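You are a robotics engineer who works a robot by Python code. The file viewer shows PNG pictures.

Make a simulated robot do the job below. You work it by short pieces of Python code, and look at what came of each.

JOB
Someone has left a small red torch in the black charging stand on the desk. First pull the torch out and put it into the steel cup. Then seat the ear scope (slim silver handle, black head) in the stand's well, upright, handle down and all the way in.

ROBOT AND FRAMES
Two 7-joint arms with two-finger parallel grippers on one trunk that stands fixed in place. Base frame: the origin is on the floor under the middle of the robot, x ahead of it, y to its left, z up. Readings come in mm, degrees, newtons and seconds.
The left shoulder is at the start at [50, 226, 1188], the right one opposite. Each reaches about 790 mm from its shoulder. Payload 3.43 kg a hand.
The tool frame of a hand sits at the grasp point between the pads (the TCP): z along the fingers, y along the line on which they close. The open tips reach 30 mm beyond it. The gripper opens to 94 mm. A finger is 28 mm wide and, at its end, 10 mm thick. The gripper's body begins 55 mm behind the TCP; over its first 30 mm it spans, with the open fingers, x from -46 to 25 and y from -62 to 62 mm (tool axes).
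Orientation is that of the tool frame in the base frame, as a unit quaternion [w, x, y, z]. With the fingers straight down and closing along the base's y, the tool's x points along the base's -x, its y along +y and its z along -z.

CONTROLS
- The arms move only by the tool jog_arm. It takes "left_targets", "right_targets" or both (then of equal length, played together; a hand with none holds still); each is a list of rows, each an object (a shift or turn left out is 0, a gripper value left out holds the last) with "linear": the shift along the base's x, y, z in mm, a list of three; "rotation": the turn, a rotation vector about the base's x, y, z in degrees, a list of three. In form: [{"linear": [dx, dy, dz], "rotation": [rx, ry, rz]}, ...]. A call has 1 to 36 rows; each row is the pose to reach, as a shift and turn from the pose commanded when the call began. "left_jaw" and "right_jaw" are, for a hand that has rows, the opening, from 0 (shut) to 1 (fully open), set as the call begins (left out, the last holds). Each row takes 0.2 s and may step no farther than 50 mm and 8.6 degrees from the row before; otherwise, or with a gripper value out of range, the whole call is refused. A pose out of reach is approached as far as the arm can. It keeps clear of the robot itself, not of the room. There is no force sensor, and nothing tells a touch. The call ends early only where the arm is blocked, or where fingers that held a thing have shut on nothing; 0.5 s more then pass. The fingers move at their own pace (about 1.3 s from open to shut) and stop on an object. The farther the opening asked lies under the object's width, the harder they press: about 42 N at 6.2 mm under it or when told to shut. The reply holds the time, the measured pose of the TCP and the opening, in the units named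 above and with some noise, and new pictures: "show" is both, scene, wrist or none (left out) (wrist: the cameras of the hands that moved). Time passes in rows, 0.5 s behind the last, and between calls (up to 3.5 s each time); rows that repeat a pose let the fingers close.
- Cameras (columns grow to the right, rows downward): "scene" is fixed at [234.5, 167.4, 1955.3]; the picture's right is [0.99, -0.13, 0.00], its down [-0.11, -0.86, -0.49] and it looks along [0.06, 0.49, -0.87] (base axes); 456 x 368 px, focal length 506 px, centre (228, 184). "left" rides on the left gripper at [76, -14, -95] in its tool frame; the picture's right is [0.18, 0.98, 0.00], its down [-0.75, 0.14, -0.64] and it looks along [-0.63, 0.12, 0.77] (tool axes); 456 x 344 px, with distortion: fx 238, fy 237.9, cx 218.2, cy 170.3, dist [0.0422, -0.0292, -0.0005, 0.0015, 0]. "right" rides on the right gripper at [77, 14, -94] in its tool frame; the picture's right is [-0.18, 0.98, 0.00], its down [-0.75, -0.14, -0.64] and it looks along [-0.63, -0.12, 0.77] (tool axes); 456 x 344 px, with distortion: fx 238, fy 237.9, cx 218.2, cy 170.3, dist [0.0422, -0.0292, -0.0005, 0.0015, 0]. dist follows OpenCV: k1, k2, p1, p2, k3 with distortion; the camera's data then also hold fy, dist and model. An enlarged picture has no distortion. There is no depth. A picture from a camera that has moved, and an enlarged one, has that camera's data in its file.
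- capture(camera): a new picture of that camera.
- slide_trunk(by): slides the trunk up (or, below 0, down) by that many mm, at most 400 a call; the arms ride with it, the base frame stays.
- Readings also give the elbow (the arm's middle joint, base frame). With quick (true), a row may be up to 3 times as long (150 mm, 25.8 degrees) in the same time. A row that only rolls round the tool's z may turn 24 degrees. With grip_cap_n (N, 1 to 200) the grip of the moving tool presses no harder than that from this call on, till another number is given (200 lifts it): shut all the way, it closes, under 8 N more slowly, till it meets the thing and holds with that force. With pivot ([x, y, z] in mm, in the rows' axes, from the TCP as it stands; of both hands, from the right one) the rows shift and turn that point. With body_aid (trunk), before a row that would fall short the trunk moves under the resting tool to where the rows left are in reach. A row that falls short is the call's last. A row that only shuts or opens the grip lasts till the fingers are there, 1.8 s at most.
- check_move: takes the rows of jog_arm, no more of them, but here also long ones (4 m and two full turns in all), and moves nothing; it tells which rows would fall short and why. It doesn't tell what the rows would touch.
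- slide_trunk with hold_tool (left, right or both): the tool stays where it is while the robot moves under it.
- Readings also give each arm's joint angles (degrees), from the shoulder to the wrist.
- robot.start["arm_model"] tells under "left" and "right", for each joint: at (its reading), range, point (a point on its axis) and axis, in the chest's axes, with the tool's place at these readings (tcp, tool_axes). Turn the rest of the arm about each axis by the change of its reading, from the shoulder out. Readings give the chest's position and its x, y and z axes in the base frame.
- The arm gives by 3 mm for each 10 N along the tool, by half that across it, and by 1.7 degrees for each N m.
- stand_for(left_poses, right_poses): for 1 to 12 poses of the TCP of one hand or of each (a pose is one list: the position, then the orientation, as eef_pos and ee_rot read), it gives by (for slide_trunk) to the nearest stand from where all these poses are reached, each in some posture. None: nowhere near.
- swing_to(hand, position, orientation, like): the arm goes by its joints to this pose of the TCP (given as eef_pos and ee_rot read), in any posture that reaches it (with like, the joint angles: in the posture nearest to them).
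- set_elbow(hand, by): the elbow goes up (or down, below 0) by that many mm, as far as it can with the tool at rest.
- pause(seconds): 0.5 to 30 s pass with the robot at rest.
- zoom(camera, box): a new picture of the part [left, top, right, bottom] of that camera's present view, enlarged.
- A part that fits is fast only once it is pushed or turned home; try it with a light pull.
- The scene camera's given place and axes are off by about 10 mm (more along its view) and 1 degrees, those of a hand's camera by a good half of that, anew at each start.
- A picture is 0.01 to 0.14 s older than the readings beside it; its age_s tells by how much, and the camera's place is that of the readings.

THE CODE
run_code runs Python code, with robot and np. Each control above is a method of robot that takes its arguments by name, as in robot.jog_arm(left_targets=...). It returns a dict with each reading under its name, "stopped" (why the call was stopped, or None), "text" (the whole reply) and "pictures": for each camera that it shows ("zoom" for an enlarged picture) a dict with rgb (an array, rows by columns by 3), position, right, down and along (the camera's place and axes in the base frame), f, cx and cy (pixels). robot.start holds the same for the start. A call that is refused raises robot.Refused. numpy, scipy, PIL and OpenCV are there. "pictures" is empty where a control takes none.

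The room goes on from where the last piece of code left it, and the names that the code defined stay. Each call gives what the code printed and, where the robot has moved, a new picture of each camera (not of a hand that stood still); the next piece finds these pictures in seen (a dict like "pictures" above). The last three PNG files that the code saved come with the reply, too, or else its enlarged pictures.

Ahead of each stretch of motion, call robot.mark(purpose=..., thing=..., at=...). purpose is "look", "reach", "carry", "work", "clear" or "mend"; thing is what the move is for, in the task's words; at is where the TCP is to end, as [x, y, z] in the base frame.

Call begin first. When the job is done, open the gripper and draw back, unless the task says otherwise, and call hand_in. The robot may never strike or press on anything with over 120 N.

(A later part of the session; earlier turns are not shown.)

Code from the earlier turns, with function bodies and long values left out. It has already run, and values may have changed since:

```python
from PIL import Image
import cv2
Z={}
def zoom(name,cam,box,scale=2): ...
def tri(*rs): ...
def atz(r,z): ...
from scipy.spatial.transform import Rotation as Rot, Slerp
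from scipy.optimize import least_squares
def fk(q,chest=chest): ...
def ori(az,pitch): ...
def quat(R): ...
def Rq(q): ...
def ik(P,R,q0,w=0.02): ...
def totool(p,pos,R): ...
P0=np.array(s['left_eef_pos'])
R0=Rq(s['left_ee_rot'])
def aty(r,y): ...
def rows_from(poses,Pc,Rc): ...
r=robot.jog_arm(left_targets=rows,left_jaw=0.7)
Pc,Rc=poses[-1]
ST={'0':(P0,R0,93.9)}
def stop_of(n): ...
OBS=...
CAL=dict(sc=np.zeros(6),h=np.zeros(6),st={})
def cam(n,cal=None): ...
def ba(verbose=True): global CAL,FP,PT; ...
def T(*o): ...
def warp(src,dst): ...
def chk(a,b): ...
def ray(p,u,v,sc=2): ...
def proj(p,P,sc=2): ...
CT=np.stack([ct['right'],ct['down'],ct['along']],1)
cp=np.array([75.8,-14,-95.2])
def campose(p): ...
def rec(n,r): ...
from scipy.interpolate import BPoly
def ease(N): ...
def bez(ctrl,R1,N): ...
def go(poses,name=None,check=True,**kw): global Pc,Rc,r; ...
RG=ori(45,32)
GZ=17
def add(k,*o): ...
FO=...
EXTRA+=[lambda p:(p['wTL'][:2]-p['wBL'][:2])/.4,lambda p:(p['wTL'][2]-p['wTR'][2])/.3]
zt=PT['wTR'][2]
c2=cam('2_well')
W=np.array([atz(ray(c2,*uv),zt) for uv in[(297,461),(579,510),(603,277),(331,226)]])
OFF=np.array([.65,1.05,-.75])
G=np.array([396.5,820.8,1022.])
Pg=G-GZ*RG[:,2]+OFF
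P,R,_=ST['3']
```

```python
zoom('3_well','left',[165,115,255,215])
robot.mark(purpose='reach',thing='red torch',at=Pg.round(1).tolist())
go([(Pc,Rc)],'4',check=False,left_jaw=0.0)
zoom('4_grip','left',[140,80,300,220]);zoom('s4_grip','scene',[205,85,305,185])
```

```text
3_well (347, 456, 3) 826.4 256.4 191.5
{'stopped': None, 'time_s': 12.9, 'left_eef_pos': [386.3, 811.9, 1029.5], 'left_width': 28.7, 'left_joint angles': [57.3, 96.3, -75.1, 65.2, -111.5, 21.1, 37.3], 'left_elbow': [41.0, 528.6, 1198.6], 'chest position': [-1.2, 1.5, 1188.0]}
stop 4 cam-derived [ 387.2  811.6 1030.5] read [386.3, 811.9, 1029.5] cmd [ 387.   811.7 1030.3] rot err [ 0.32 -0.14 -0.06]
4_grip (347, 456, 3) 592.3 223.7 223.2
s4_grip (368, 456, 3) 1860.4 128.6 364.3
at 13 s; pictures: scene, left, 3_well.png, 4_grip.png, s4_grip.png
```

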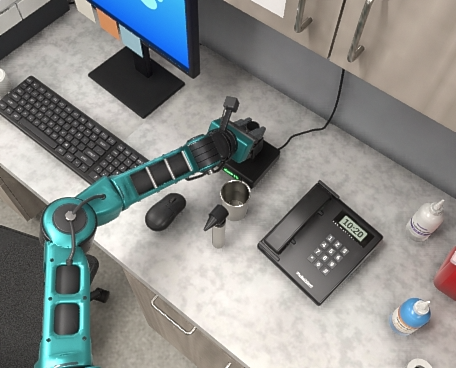

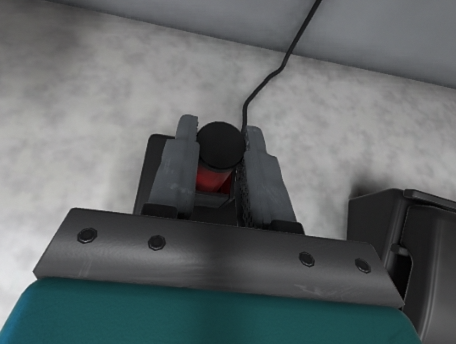

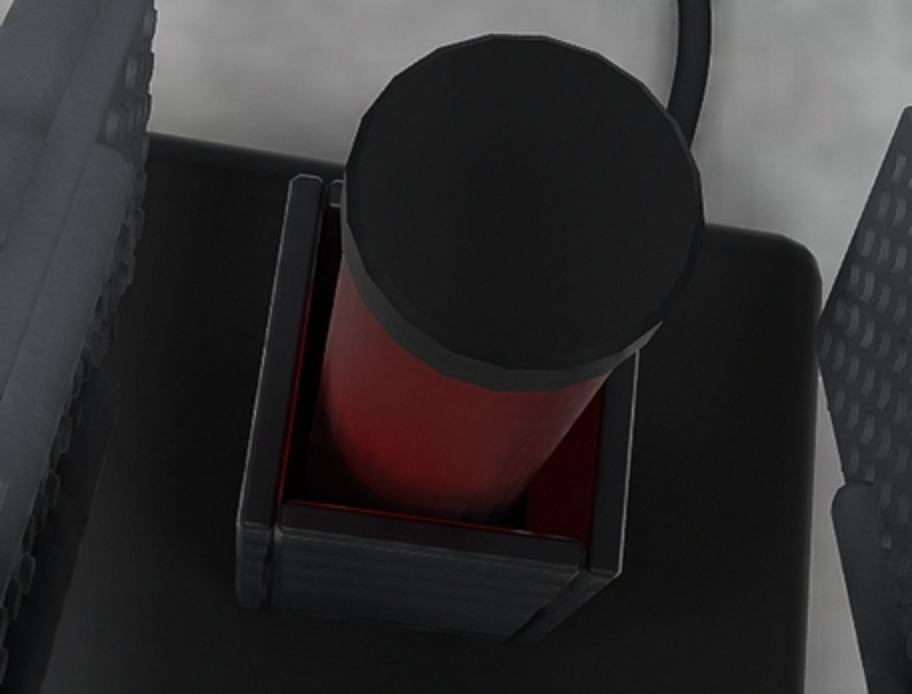

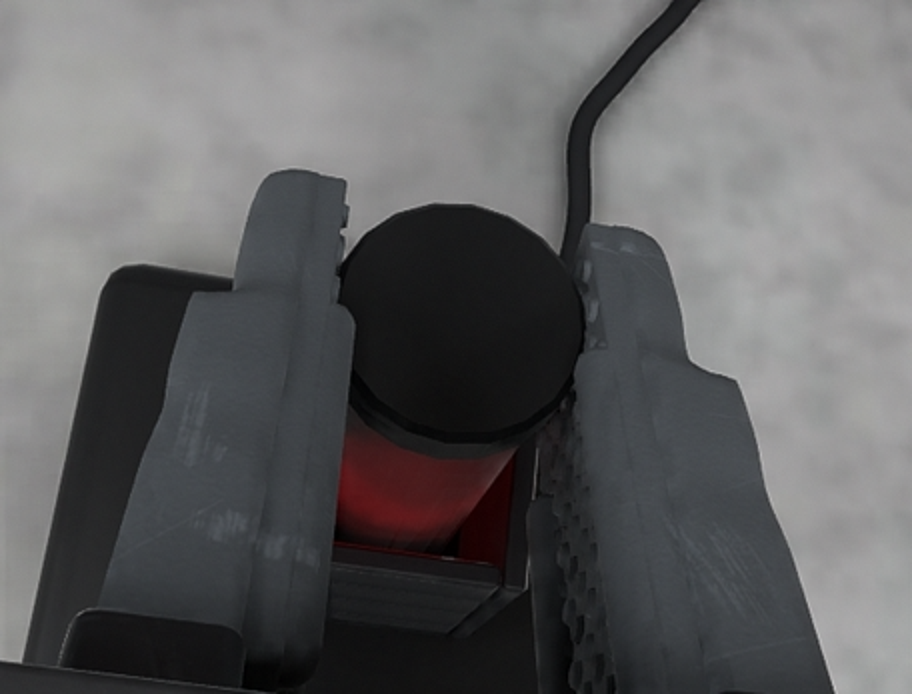

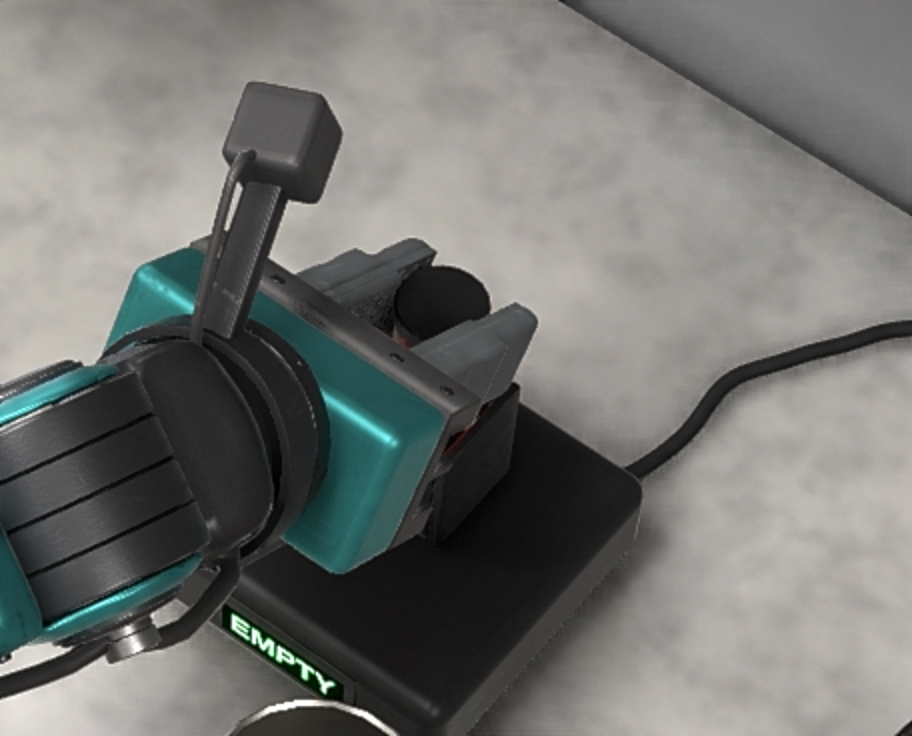

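```python
robot.mark(purpose='work',thing='red torch',at=(Pc+[0,0,28]).round(1).tolist())
go([(Pc+[0,0,d],Rc) for d in(1.5,4,8,13,19,24.5,28)],'5')
zoom('5_grip','left',[140,80,300,220]);zoom('s5_grip','scene',[205,85,305,185])
```

```text
{'stopped': None, 'time_s': 14.7, 'left_eef_pos': [386.7, 812.1, 1058.1], 'left_width': 28.7, 'left_joint angles': [58.9, 97.5, -71.3, 66.1, -108.9, 25.6, 32.2], 'left_elbow': [36.3, 529.9, 1205.8], 'chest position': [-1.2, 1.5, 1188.0]}
stop 5 cam-derived [ 387.3  809.9 1057.2] read [386.7, 812.1, 1058.1] cmd [ 387.   811.7 1058.3] rot err [ 0.14 -0.07 -0.09]
5_grip (347, 456, 3) 592.3 223.7 223.2
s5_grip (368, 456, 3) 1860.4 128.6 364.3
at 15 s; pictures: scene, left, 5_grip.png, s5_grip.png
```

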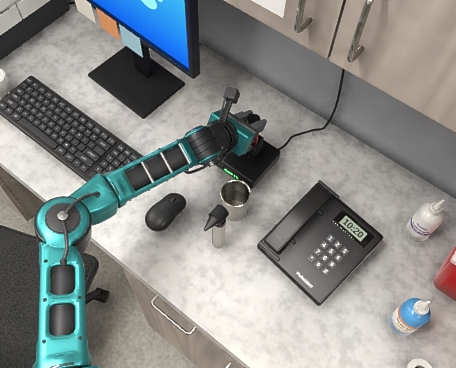

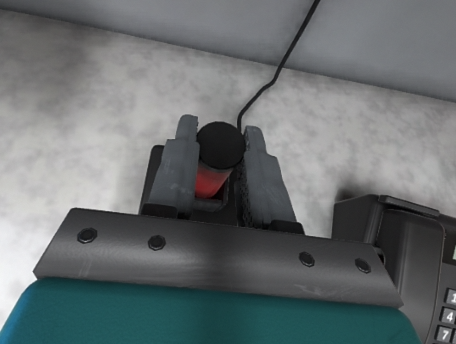

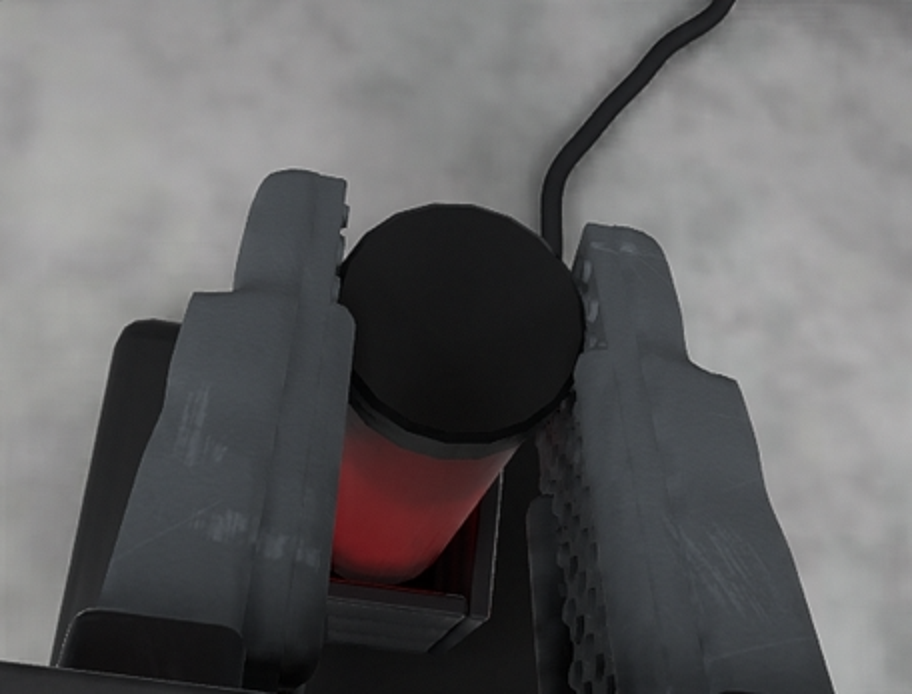

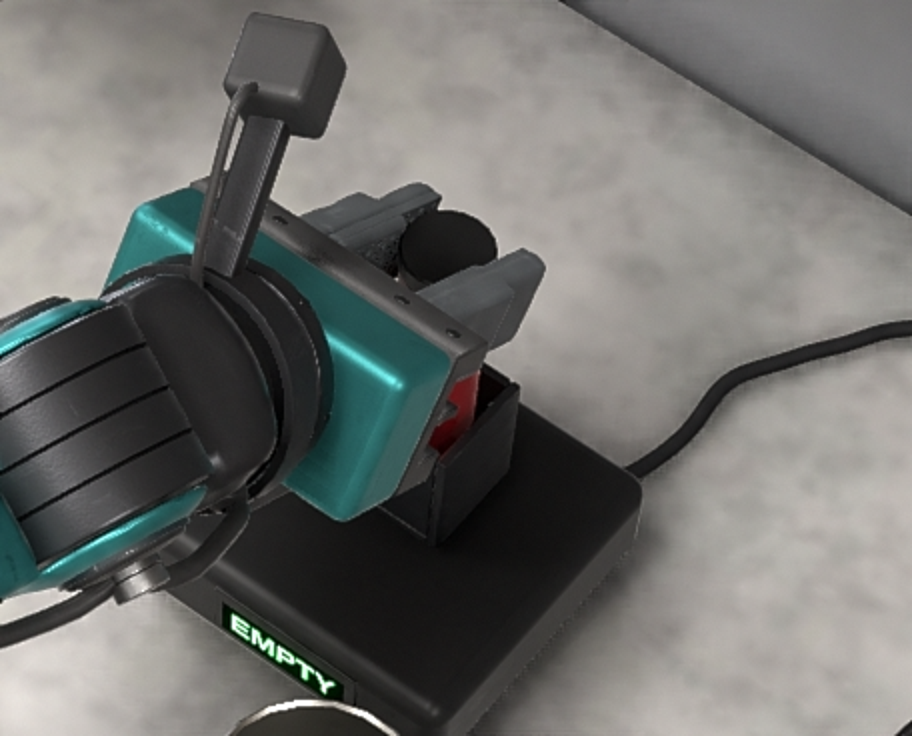

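```python
OFF=np.zeros(3)
add('wTL',('3_well',281,532));add('wTR',('3_well',583,569));add('wBR',('3_well',512,638));add('ttop',('3_well',525,202))
FO+=[('3_grip',191,152,'3',-1,'a'),('3_grip',729,249,'3',1,'a'),('3_grip',666,424,'3',1,'b'),('4_grip',346,179,'4',-1,'a'),('4_grip',588,223,'4',1,'a'),('4_grip',191,293,'4',-1,'d'),('4_grip',738,381,'4',1,'d'),('s3_grip',389,223,'3',-1,'a'),('s3_grip',564,339,'3',1,'a')]
ba(False)
for k in('ttop','wTL','wTR','wBR','cup','tip','sbase'):print(k,PT[k].round(1))
def circ(C,rad,n=64,ax=(0,0,1)):
    ax=np.array(ax,float);ax/=np.linalg.norm(ax);e=np.cross(ax,[.3,.9,.1]);e/=np.linalg.norm(e);f=np.cross(ax,e);a=np.linspace(0,2*np.pi,n)
    return np.array(C)+rad*(np.cos(a)[:,None]*e+np.sin(a)[:,None]*f)
def over(n,curves,out=None,gamma=.7):
    im=np.array(Image.open(n+'.png').convert('RGB'));im=(255*(im/255.)**gamma).astype(np.uint8);c=cam(n)
    cols=[(0,255,0),(0,200,255),(255,255,0),(255,0,255),(255,128,0)]
    for i,cv in enumerate(curves):cv2.polylines(im,[np.round(proj(c,cv)*8).astype(np.int32)],False,cols[i%5],1,cv2.LINE_AA,3)
    Image.fromarray(im).save((out or n+'_o')+'.png')
P4,R4,_=ST['4'];P5,R5,_=ST['5']
tt=R4.T@(PT['ttop']-P4);ta=R4.T@[0,0,1]
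top=P5+R5@tt;a5=R5@ta
over('5_grip',[circ(top-a5,15,ax=a5)]+[circ(top-L*a5,13.5,ax=a5) for L in(85,94,105,120)])
cu=PT['cup']
over('2_cup',[circ(cu,33.5),circ(cu,31),circ([cu[0],cu[1],900],27),circ([cu[0],cu[1],896],30)])
over('s_scope',[circ(cu,33.5),circ([cu[0],cu[1],900],27),circ([cu[0],cu[1],896],30),circ([296.2,604,896],14),circ([296.2,604,1001],14)])
```

```text
res wTR s_stand [ 2.  -3.5]
  fres a 1_fing 1 [ 3.4 -2.1]
  fres c 1_fing 1 [-1.3 -3.1]
  fres b 3_grip 1 [ -1.8 -11.3]
  fres a s3_grip 1 [ 0.3 -4.5]
cost 37.21959978333555 scene [ 6.23 -1.16  1.9  -0.53 -1.34  0.66] hand [ 6.81 -2.17 -4.7  -0.03 -0.36 -0.54] +- [0.57 0.26 0.76 0.08 0.11 0.08]
ttop [ 396.3  821.1 1031.3]
wTL [371.4 818.3 983.3]
wTR [394.2 795.8 983.2]
wBR [394.  795.6 937.9]
cup [341.9 685.9 973.1]
tip [ 264.2  575.1 1038.5]
sbase [296.3 605.4 893.5]
at 15 s; pictures: 5_grip_o.png, 2_cup_o.png, s_scope_o.png
```

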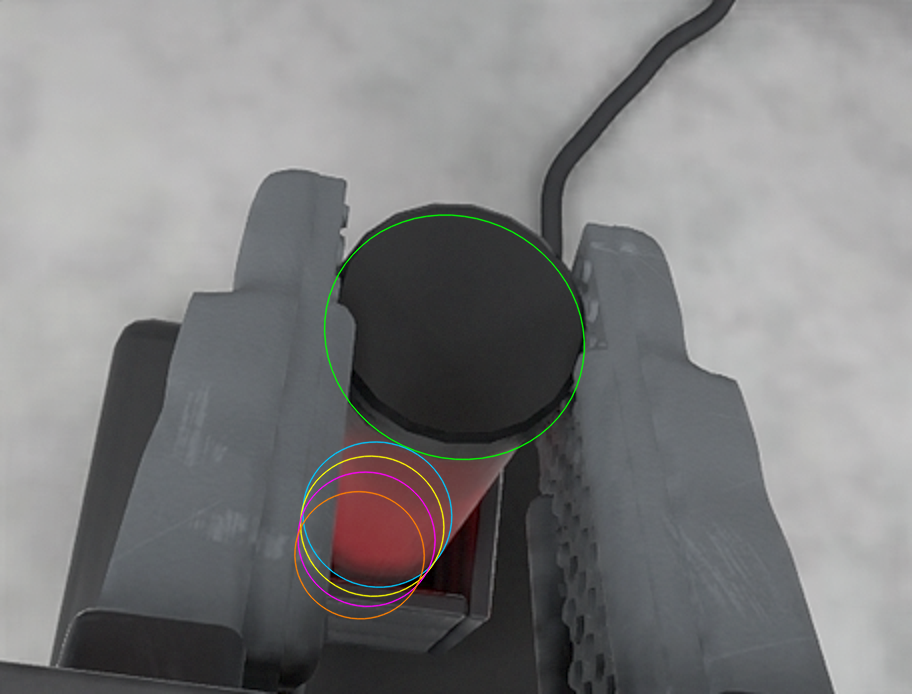

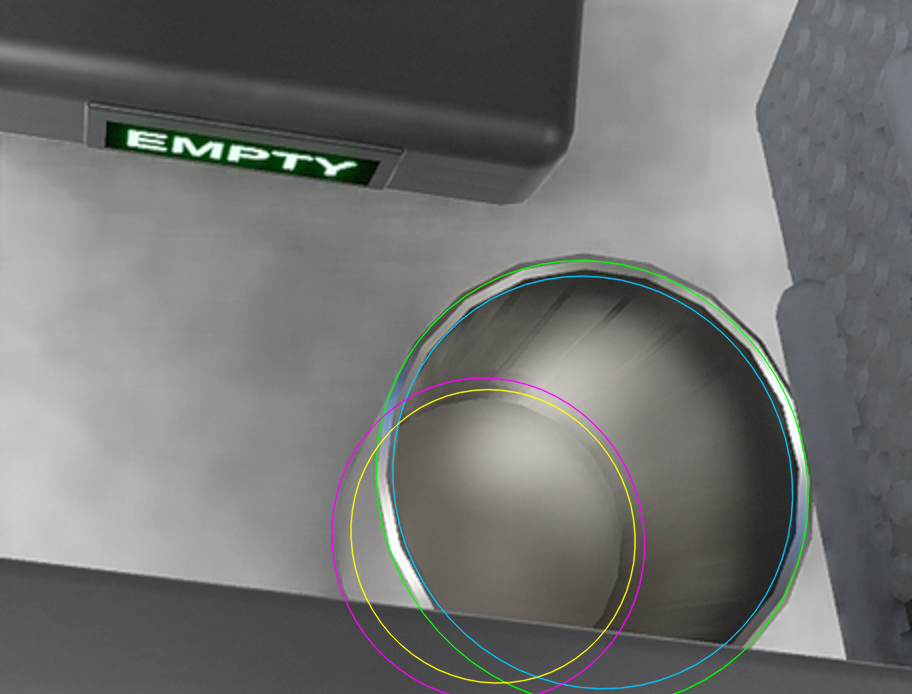

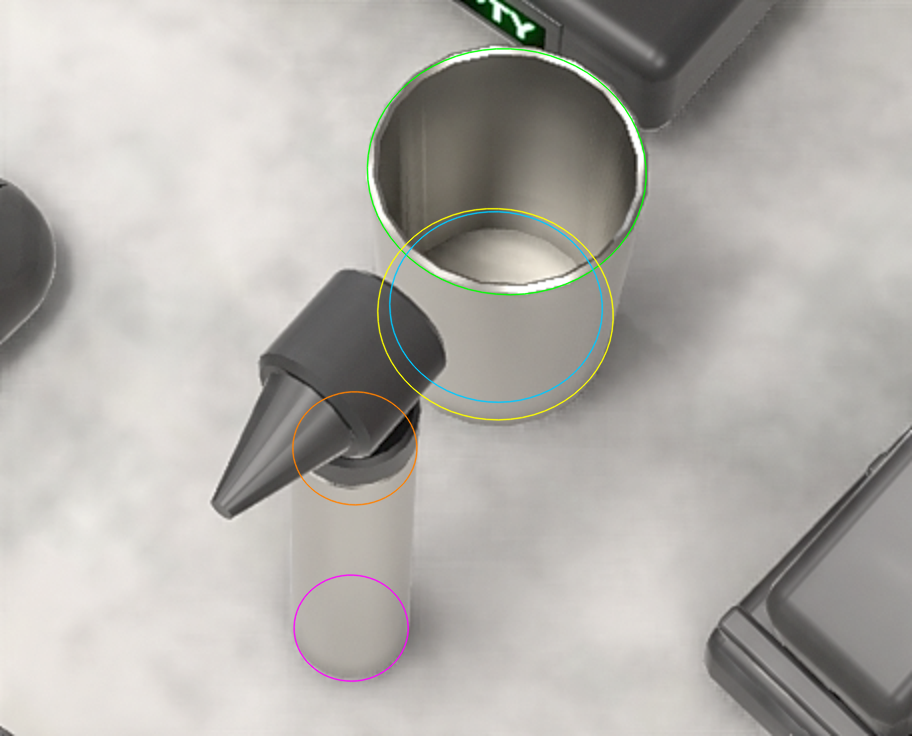

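```python
def gpath(ctrl,az0,az1,N,pitch=32,t0=0.,t1=1.):
    G0=Pc+GZ*Rc[:,2];c=np.array([G0]+[np.array(x,float) for x in ctrl]);B=BPoly(c[:,None,:],[0,1]);u=np.linspace(0,1,400)
    L=np.r_[0,np.cumsum(np.linalg.norm(np.diff(B(u),axis=0),axis=1))];out=[]
    for t in ease(N):
        k=np.clip((t-t0)/(t1-t0),0,1);k=.6*k+.4*k*k*(3-2*k);R=ori(az0+(az1-az0)*k,pitch)
        out.append((B(np.interp(t*L[-1],L,u))-GZ*R[:,2],R))
    return out
def show(poses):
    qq=np.array(r['left_joint angles'])
    for P,R in poses:
        qq,e=ik(P,R,qq);print((P+GZ*R[:,2]).round(0),round(np.degrees(np.arctan2(R[1,2],R[0,2]))),qq.round(0),fk(qq)[2][3].round(0))
AZC=-25
Gh=np.array([342.,686,1078])
poses=gpath([[397,821.7,1100],[397,821.7,1118],[345,695,1105],Gh],45,AZC,17,t0=.15,t1=.97)
show(poses)
print(robot.check_move(left_targets=rows_from(poses+[(poses[-1][0]-[0,0,100],poses[-1][1])],Pc,Rc))['text'])
```

```text
[ 397.  822. 1054.] 45 [  59.   98.  -71.   67. -109.   27.   32.] [  34.  531. 1205.]
[ 397.  822. 1063.] 45 [  60.   98.  -69.   67. -109.   28.   31.] [  32.  531. 1206.]
[ 396.  820. 1075.] 45 [  61.   98.  -68.   67. -108.   30.   30.] [  30.  530. 1207.]
[ 395.  816. 1087.] 42 [  62.  100.  -67.   68. -102.   31.   21.] [  23.  530. 1210.]
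[ 391.  808. 1096.] 37 [ 64. 102. -69.  69. -92.  30.  10.] [  13.  528. 1214.]
[ 387.  797. 1100.] 32 [ 68. 104. -71.  70. -82.  31.  -3.] [   3.  527. 1214.]
[ 382.  786. 1103.] 26 [ 73. 105. -75.  70. -72.  33. -16.] [  -6.  526. 1211.]
[ 377.  774. 1104.] 19 [ 78. 106. -78.  69. -63.  37. -29.] [ -12.  525. 1205.]
[ 373.  762. 1104.] 13 [ 82. 106. -81.  67. -55.  42. -40.] [ -15.  525. 1200.]
[ 368.  751. 1103.] 6 [ 86. 106. -83.  65. -50.  49. -50.] [ -15.  525. 1195.]
[ 363.  739. 1102.] -1 [ 88. 105. -84.  62. -46.  55. -58.] [ -12.  525. 1192.]
[ 359.  728. 1099.] -7 [ 90. 104. -85.  59. -42.  61. -64.] [  -7.  526. 1190.]
[ 354.  717. 1096.] -13 [ 91. 103. -86.  56. -40.  67. -70.] [  -2.  527. 1189.]
[ 350.  706. 1093.] -18 [ 91. 103. -87.  54. -38.  72. -74.] [   2.  528. 1188.]
[ 345.  695. 1087.] -23 [ 91. 102. -89.  53. -36.  75. -78.] [   5.  528. 1187.]
[ 343.  688. 1082.] -25 [ 92. 102. -90.  53. -34.  77. -80.] [   5.  528. 1187.]
[ 342.  686. 1078.] -25 [ 92. 103. -91.  55. -34.  76. -81.] [   2.  528. 1186.]
every row is in reach
at 15 s; pictures: scene
```

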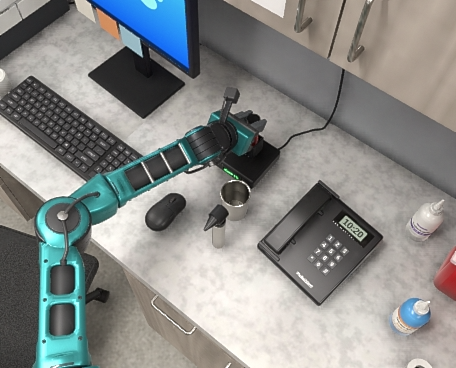

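```python
robot.mark(purpose='carry',thing='red torch',at=poses[-1][0].round(1).tolist())
go(poses,'6',check=False)
zoom('6_grip','left',[140,90,330,235]);zoom('s6_grip','scene',[185,140,285,250]);zoom('s6_well','scene',[222,115,292,175])
```

```text
{'stopped': None, 'time_s': 18.4, 'left_eef_pos': [329.1, 692.7, 1086.5], 'left_width': 28.5, 'left_joint angles': [85.8, 102.6, -87.8, 54.1, -31.1, 75.6, -81.7], 'left_elbow': [2.1, 525.7, 1193.4], 'chest position': [-1.2, 1.6, 1188.0]}
stop 6 cam-derived [ 328.9  690.2 1087.9] read [329.1, 692.7, 1086.5] cmd [ 328.9  692.1 1087. ] rot err [-0.16  0.19  0.04]
6_grip (347, 456, 3) 571.2 188.6 191.8
s6_grip (368, 456, 3) 1691.2 204.6 147.2
s6_well (368, 456, 3) 3100.6 50.1 423.2
at 18 s; pictures: scene, left, 6_grip.png, s6_grip.png, s6_well.png
```

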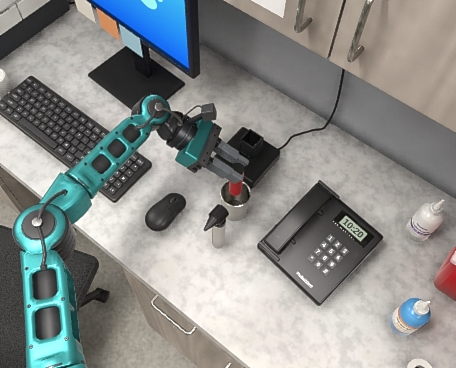

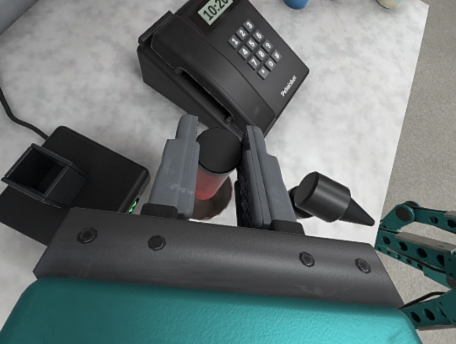

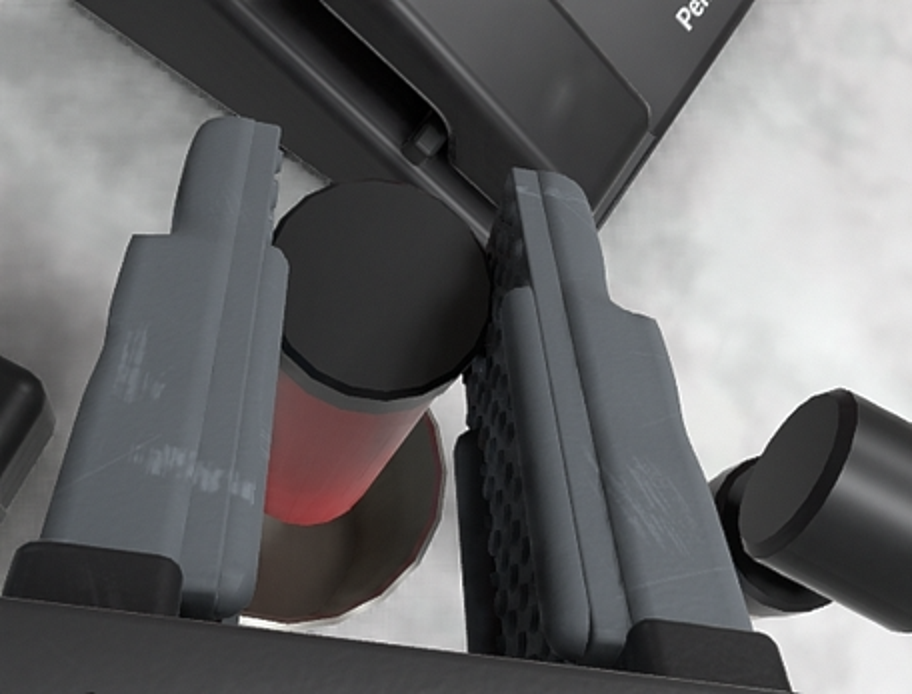

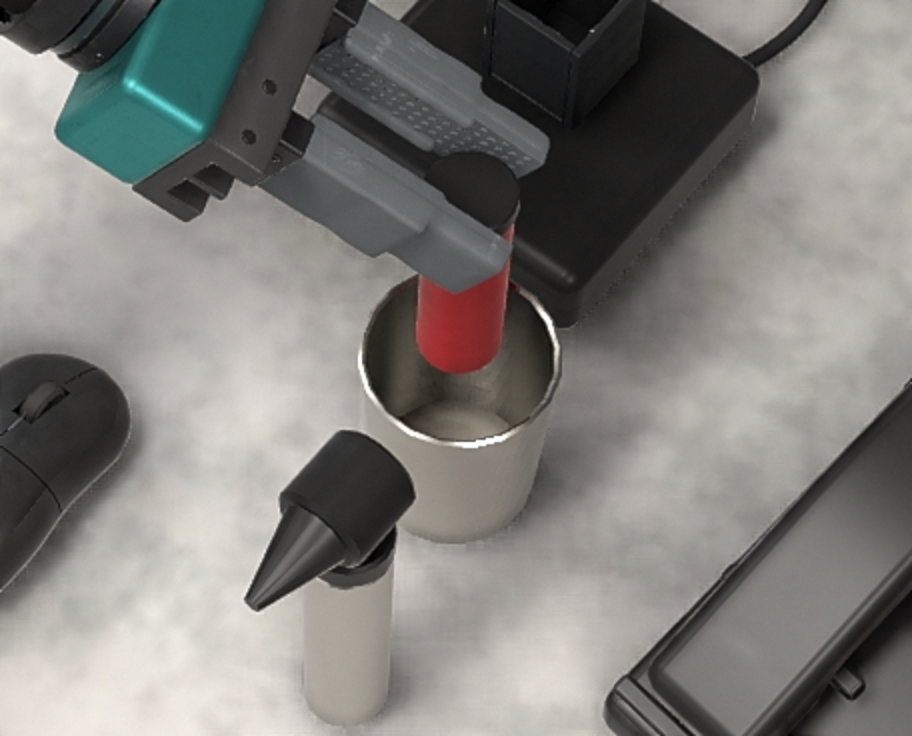

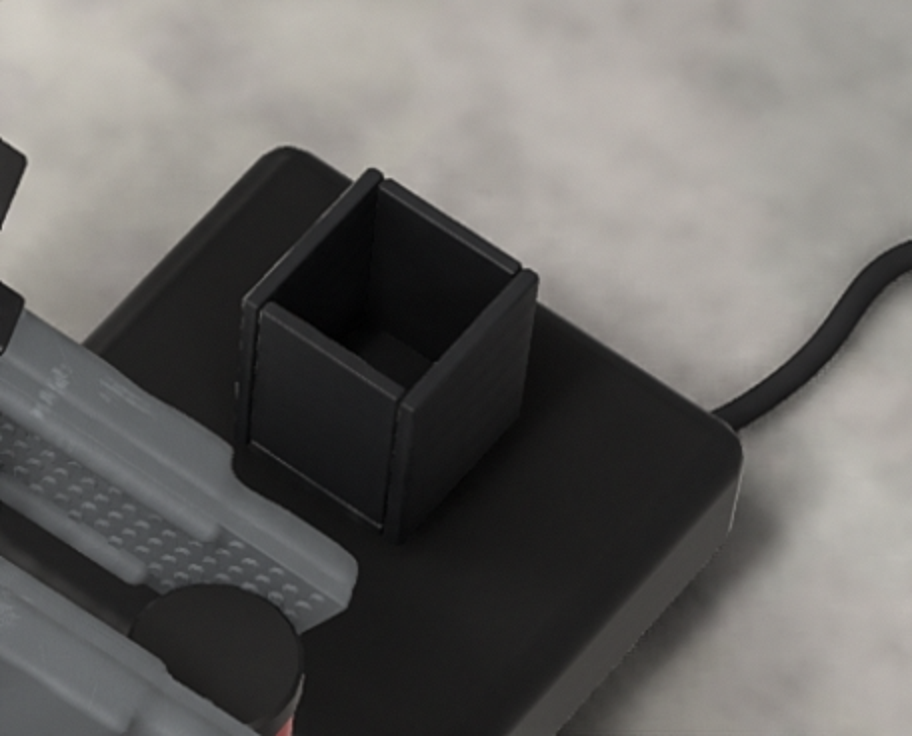

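```python
zoom('6_phone','left',[185,0,305,100]);zoom('6_well','left',[0,125,110,225]);zoom('6_scope','left',[280,150,385,240]);zoom('s6_torch','scene',[205,145,270,210])
P6,R6,_=ST['6'];top=P6+R6@tt;a6=R6@ta
print('expected top',top,'measured',T(('6_grip',378,289),('s6_grip',472,191)))
over('6_well',[],gamma=.5)
over('6_grip',[circ(top-a6,15,ax=a6),circ(top-94*a6,13.5,ax=a6),circ(cu,33.5)])
over('s6_torch',[circ(top-a6,15,ax=a6),circ(top-94*a6,13.5,ax=a6),circ(cu,33.5)])
```

```text
6_phone (347, 456, 3) 839.9 134.7 592.5
6_well (347, 456, 3) 831.3 792.8 156.9
6_scope (347, 456, 3) 922.4 -208.8 78.2
s6_torch (368, 456, 3) 2862.1 174.2 220.8
expected top [ 340.98075715  684.85371251 1088.57775176] measured (array([ 341.5,  684.7, 1081.7]), [0.1, 0.1])
at 18 s; pictures: 6_well_o.png, 6_grip_o.png, s6_torch_o.png
```

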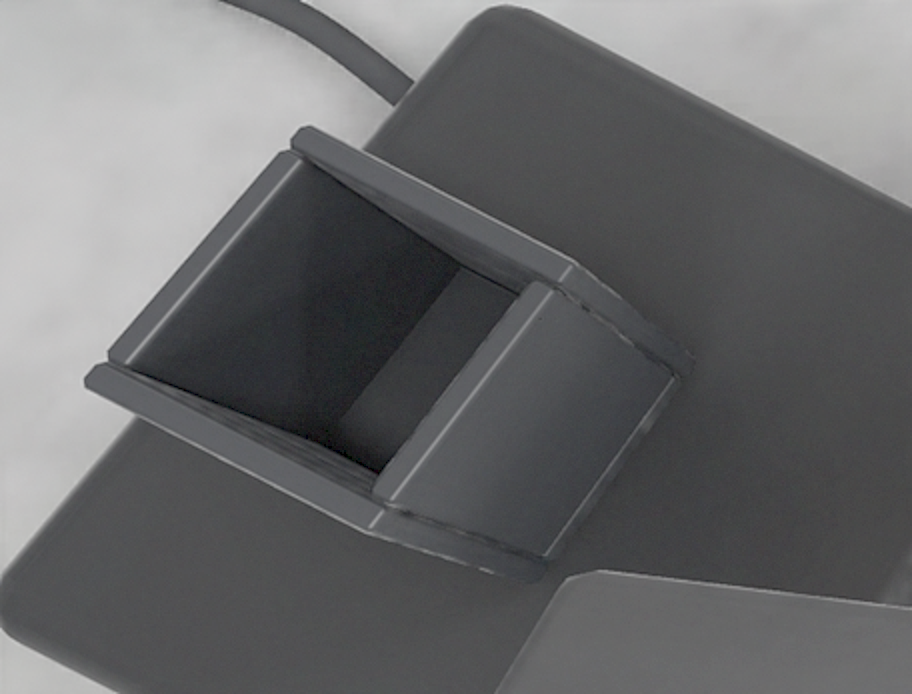

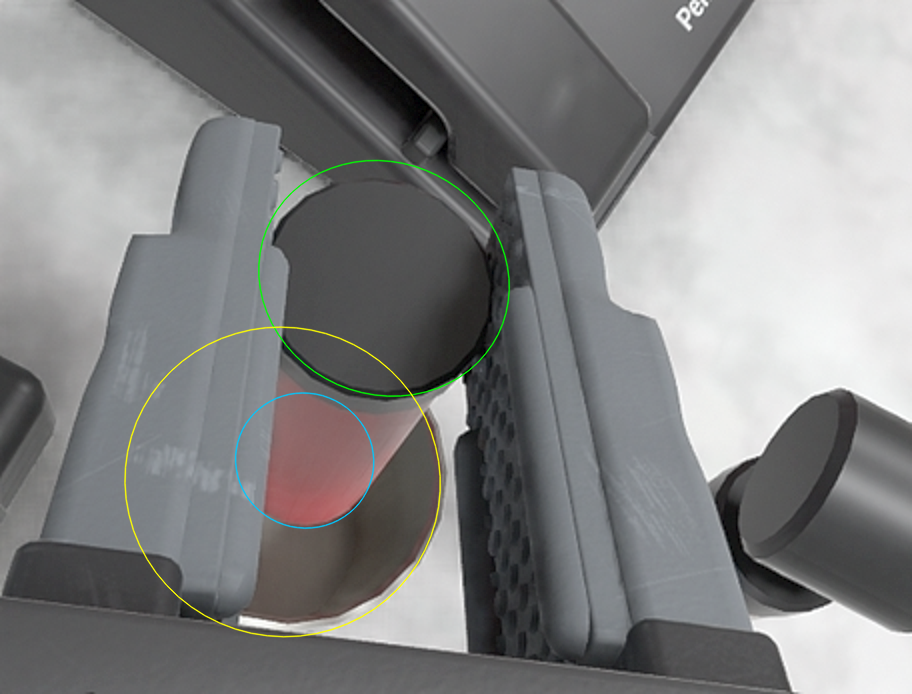

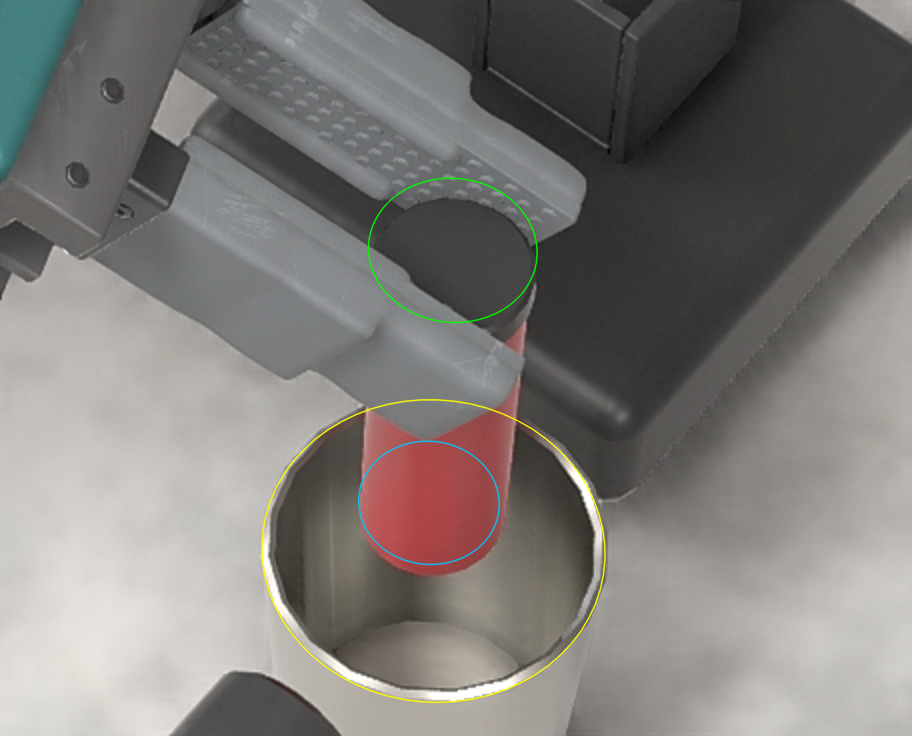

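View /workdir/runs/start0/6_scope.png

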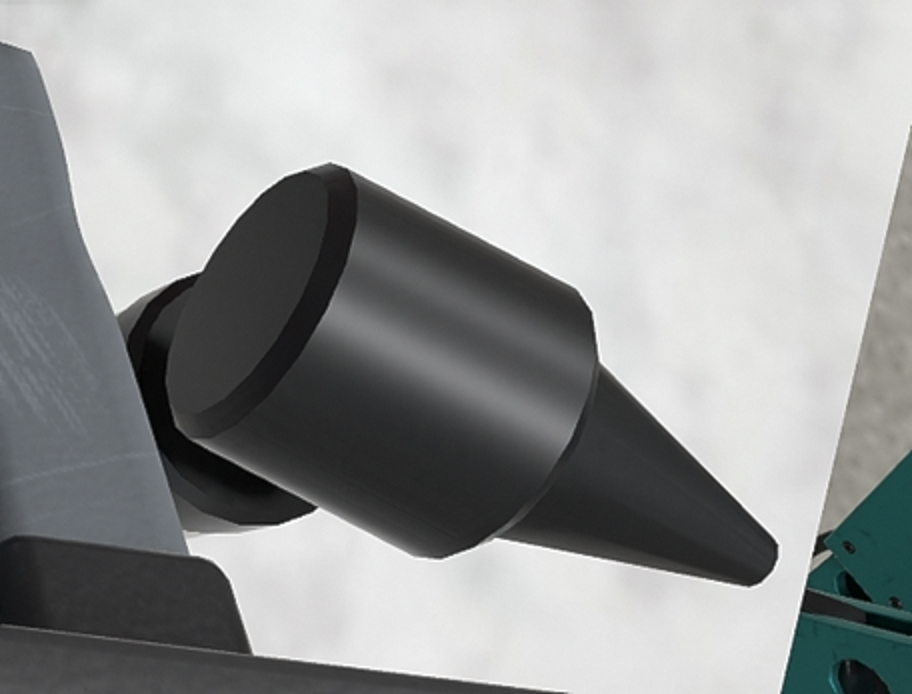

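View /workdir/runs/start0/6_phone.png

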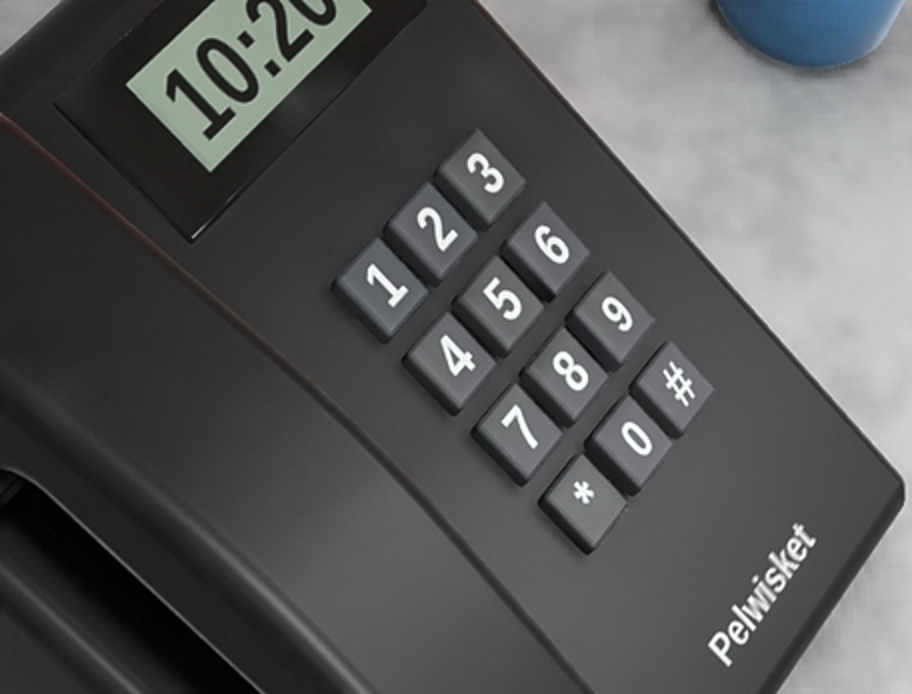

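```python
CMD={'0':(P0,R0),'1':(np.array([255,565,1165.]),ori(55,40)),'2':(np.array([296.4,719.9,1134.5]),RG),'3':(Pg,RG),'4':(Pg,RG),'5':(Pg+[0,0,28],RG),'6':(Pc,Rc)}
RD={'0':P0,'1':[255.6,565.5,1165.2],'2':[296.1,720.3,1134.7],'3':[386.9,811.4,1029.6],'4':[386.3,811.9,1029.5],'5':[386.7,812.1,1058.1],'6':r['left_eef_pos']}
RAW=dict(ST)
def fuse(n):
    P,R,w=RAW[n];Pm=(P+CMD[n][0]+np.array(RD[n]))/3;Rm=Rot.from_matrix([R,CMD[n][1]]).mean().as_matrix();ST[n]=(Pm,Rm,w)
for n in RAW:fuse(n)
def cam(n,cal=None):
    cal=cal or CAL;p=Z[n];q=dict(p);st=stop_of(n)
    if st is None:
        M=Rot.from_rotvec(np.radians(cal['sc'][3:])).as_matrix()@np.stack([p['right'],p['down'],p['along']],1);q['position']=p['position']+cal['sc'][:3]
    else:
        P,R=pose(st,cal);M=R@Rot.from_rotvec(np.radians(cal['h'][3:])).as_matrix()@CT;q['position']=P+R@(cp+cal['h'][:3])
    q['right'],q['down'],q['along']=M.T
    return q
def pose(st,cal=None):
    cal=cal or CAL;P,R,_=ST[st];e=cal['st'].get(st,np.zeros(6));return P+e[:3],Rot.from_rotvec(np.radians(e[3:])).as_matrix()@R
def rec(n,r):
    p=robot.capture(camera='left')['pictures']['left'];Z[n+'_full']=p;P,R=campose(p);RAW[n]=(P,R,r['left_width']);CMD[n]=(Pc,Rc);RD[n]=r['left_eef_pos'];fuse(n)
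    print('stop',n,'cam-derived',P.round(1),'read',r['left_eef_pos'],'cmd',np.round(Pc,1),'rot err',np.degrees(Rot.from_matrix(R@Rc.T).as_rotvec()).round(2))
FO=[o for o in FO if o[:3]!=('3_grip',666,424)]
FO+=[('6_grip',280,126,'6',-1,'a'),('6_grip',513,168,'6',1,'a'),('6_grip',133,235,'6',-1,'d'),('6_grip',657,320,'6',1,'d'),('s6_torch',576,220,'6',-1,'a'),('s6_torch',525,359,'6',1,'a')]
add('p1',('6_phone',126,82));add('p4',('6_phone',211,172));add('p3',('6_phone',371,9));add('pstar',('6_phone',583,494));add('phash',('6_phone',679,385))
add('wTL',('6_well',390,503));add('wTR',('6_well',553,288));add('wBL',('6_well',545,557));add('wBR',('6_well',677,376));add('tip',('6_scope',762,563))
add('t6',('6_grip',378,289),('s6_grip',472,191))
ba()
print('stand moved? px',[(proj(cam('s6_well'),PT[k])[0]-uv).round(1) for k,uv in(('wTL',(263,309)),('wTR',(396,402)),('wBL',(251,441)),('wBR',(383,528)))])
c6=cam('6_well');zt=PT['wTR'][2]
W=np.array([atz(ray(c6,*uv),zt) for uv in[(370,531),(578,263),(305,123),(81,384)]]);print(W,W.mean(0),np.linalg.norm(W-np.roll(W,1,0),axis=1))
Wi=np.array([atz(ray(c6,*uv),zt) for uv in[(371,491),(532,279),(304,159),(127,366)]]);print(Wi,Wi.mean(0),np.linalg.norm(Wi-np.roll(Wi,1,0),axis=1))
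print('floor',tri(ray(c6,458,268),(Wi[2],np.array([0,0,1.]))))
print('torch bottom',T(('6_grip',306,457),('s6_torch',433,514)))
t6=PT['t6'];print(tri(ray(cam('s6_torch'),433,514),(t6,np.array([0,0,1.]))))
print('cup from here',atz(ray(cam('6_grip'),287,473),PT['cup'][2]))
```

```text
res wTR s_stand [ 2.1 -3.6]
  fres a 1_fing 1 [ 3.6 -2.2]
  fres c 1_fing 1 [-1.2 -3.1]
  fres a s3_grip 1 [ 0.7 -4.1]
cost 35.80604581446407 scene [ 6.61 -0.28  2.47 -0.57 -1.32  0.67] hand [ 6.8  -2.32 -5.31 -0.07 -0.36 -0.58] +- [0.44 0.21 0.5  0.07 0.08 0.06]
{'0': [0.05, 0.02, 0.06, 0.01, -0.04, -0.03], '1': [-0.11, -0.13, -0.16, -0.03, -0.01, -0.03], '2': [0.21, 0.06, 0.1, 0.06, -0.01, 0.0], '3': [-0.1, -0.09, -0.1, 0.01, 0.01, -0.02], '4': [-0.0, -0.0, 0.0, -0.0, -0.0, -0.0], '5': [-0.0, -0.0, -0.0, -0.0, 0.0, -0.0], '6': [-0.04, 0.14, 0.1, -0.02, 0.02, 0.05]}
{'a': [13.2, 0.8, 29.7], 'b': [-13.5, 0.7, 29.5], 'c': [-13.6, -1.1, 6.6], 'd': [13.7, 14.4, 0.1]}
tip [ 264.2  575.2 1039.5] [0.3 0.3 0.6]
p1 [578.8 613.3 959.9] [0.8 0.4 0.9]
p2 [614.9 565.2 959.9] [0.8 0.5 0.9]
p3 [599.2 552.1 952.7] [0.8 0.5 1. ]
p4 [561.7 600.7 953.7] [0.7 0.4 1. ]
pstar [492.7 535.8 928.6] [0.6 0.5 1. ]
phash [515.3 502.9 928.4] [0.7 0.5 1. ]
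ksq [ 88.9 786.9 910.8] [0.7 0.7 1.4]
kst [101.1 830.6 911.7] [0.7 0.8 1.5]
kpl [102.6 800.6 911.8] [0.7 0.7 1.4]
k8 [ 71.6 830.8 912.2] [1.  1.9 2.7]
kc [ 46.3 776.3 907.7] [1.1 1.4 2.5]
dTL [325.7 790.4 927.4] [0.4 0.5 1.1]
dTR [365.7 750.3 927.4] [0.5 0.4 1.1]
wBL [371.5 818.6 937.6] [0.4 0.4 1. ]
wBR [394.1 795.9 937.6] [0.4 0.3 1. ]
wTR [394.3 796.2 982.9] [0.4 0.3 0.9]
wTL [371.5 818.7 983. ] [0.4 0.4 0.9]
ttop [ 396.4  821.6 1031. ] [0.5 0.4 1. ]
cup [342.1 686.3 972.8] [0.4 0.3 1. ]
sbase [296.1 605.  895.4] [0.5 1.4 2.5]
t6 [ 341.6  686.  1079.7] [0.4 0.3 0.8]
stand moved? px [array([-0.5,  0.1]), array([ 2.2, -3.5]), array([ 0.7, -0.5]), array([-0.9,  0.3])]
[[368.6 821.4 982.9]
 [397.  792.7 982.9]
 [425.2 821.3 982.9]
 [396.6 849.7 982.9]] [396.85  821.275 982.9  ] [39.81067696 40.37635447 40.16466108 40.30533463]
[[373.6 820.6 982.9]
 [396.3 798.4 982.9]
 [420.2 822.  982.9]
 [397.5 844.6 982.9]] [396.9 821.4 982.9] [33.87048863 31.75106297 33.58824199 32.03201523]
floor (array([420. , 822.3, 939.2]), [0.3, 0.3])
torch bottom (array([341.2, 685.3, 989. ]), [0.1, 0.1])
(array([341.5, 686.1, 987.4]), [0.1, 0.1])
cup from here [342.  687.3 972.8]
at 18 s; pictures: none, as the robot has not moved
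```

```python
def fitcirc(obs,x0,free,prior=None):
    x0=np.array(x0,float)
    def f(y):
        x=x0.copy();x[free]=y;out=[]
        for n,u,v in obs:
            pp=proj(cam(n),circ(x[:3],x[3],1500));d=np.linalg.norm(pp-[u,v],axis=1);i=d.argmin();c=pp.mean(0)
            t=pp[(i+2)%1499]-pp[i-2];nn=np.array([t[1],-t[0]]);nn/=np.linalg.norm(nn);out.append(nn@(pp[i]-[u,v]))
        return np.array(out)
    rr=least_squares(f,x0[free],diff_step=1e-5);x=x0.copy();x[free]=rr.x;return x.round(1),rr.fun.round(1)
cu=PT['cup']
print('floor',fitcirc([('2_cup',492,400),('2_cup',621,535),('2_cup',583,439),('2_cup',600,622),('s_scope',497,229),('s_scope',560,250),('1_cup',430,541),('1_cup',500,575),('s6_torch',425,622)],[cu[0],cu[1],900,25],[2,3]))
print('cup base',fitcirc([('s_scope',500,424),('s_scope',580,392),('2_cup',337,540),('l_scope',415,380),('1_scope',290,157)],[cu[0],cu[1],896,29],[2,3]))
print('scope ring',fitcirc([('s_scope',355,488),('s_scope',395,476),('s_scope',320,479),('l_scope',594,378),('l_scope',635,310),('l_scope',712,281)],[296,604,1007,14.5],[0,1,2,3]))
print('scope base',fitcirc([('s_scope',350,677),('s_scope',293,628),('s_scope',409,628),('l_scope',410,76),('l_scope',326,150),('l_scope',355,97),('1_scope',288,500),('1_scope',320,549)],[296,604,896,14.5],[0,1,2,3]))
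```

```text
floor (array([342.1, 686.3, 889.1,  27.4]), array([-2.4, -0. ,  4.3, -0.3, -0.3, -0.1, -0.5, -0.8, -0.6]))
cup base (array([342.1, 686.3, 888.1,  28. ]), array([-0.7,  2.2, -0.4,  0.8, -1.5]))
scope ring (array([ 296.8,  607.6, 1002.4,   14.1]), array([-0.6,  0.3,  0.3, -0.1,  0.1, -0.1]))
scope base (array([296.7, 607.6, 892.4,  14.4]), array([ 2.3,  0.1,  0.3, -0.9, -1.9,  1. ,  0.8, -1.3]))
at 18 s; pictures: none, as the robot has not moved
```

```python
Gc=np.array([342.2,686.5,984.5]);Pt=Gc-GZ*Rc[:,2];Ps=Pc.copy()
robot.mark(purpose='carry',thing='red torch',at=Pt.round(1).tolist())
fr_=np.cumsum([5,11,15,16,15,12,9,6,3,1.5]);fr_/=fr_[-1]
go([(Ps+(Pt-Ps)*t,Rc) for t in fr_],'7')
zoom('7_grip','left',[140,90,330,235]);zoom('s7_grip','scene',[190,165,275,255]);zoom('7_scope','left',[280,110,456,260])
```

```text
{'stopped': None, 'time_s': 20.8, 'left_eef_pos': [330.0, 693.6, 993.8], 'left_width': 28.5, 'left_joint angles': [89.3, 98.7, -113.3, 50.1, -12.2, 68.8, -99.0], 'left_elbow': [23.0, 530.2, 1182.1], 'chest position': [-1.1, 1.6, 1187.9]}
stop 7 cam-derived [329.9 691.8 993. ] read [330.0, 693.6, 993.8] cmd [329.1 692.6 993.5] rot err [ 0.34 -0.05 -0.05]
7_grip (347, 456, 3) 571.2 188.6 191.8
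s7_grip (368, 456, 3) 2067.1 209.6 77.7
7_scope (347, 456, 3) 554.0 -102.8 139.4
at 21 s; pictures: scene, left, 7_grip.png, s7_grip.png, 7_scope.png
```

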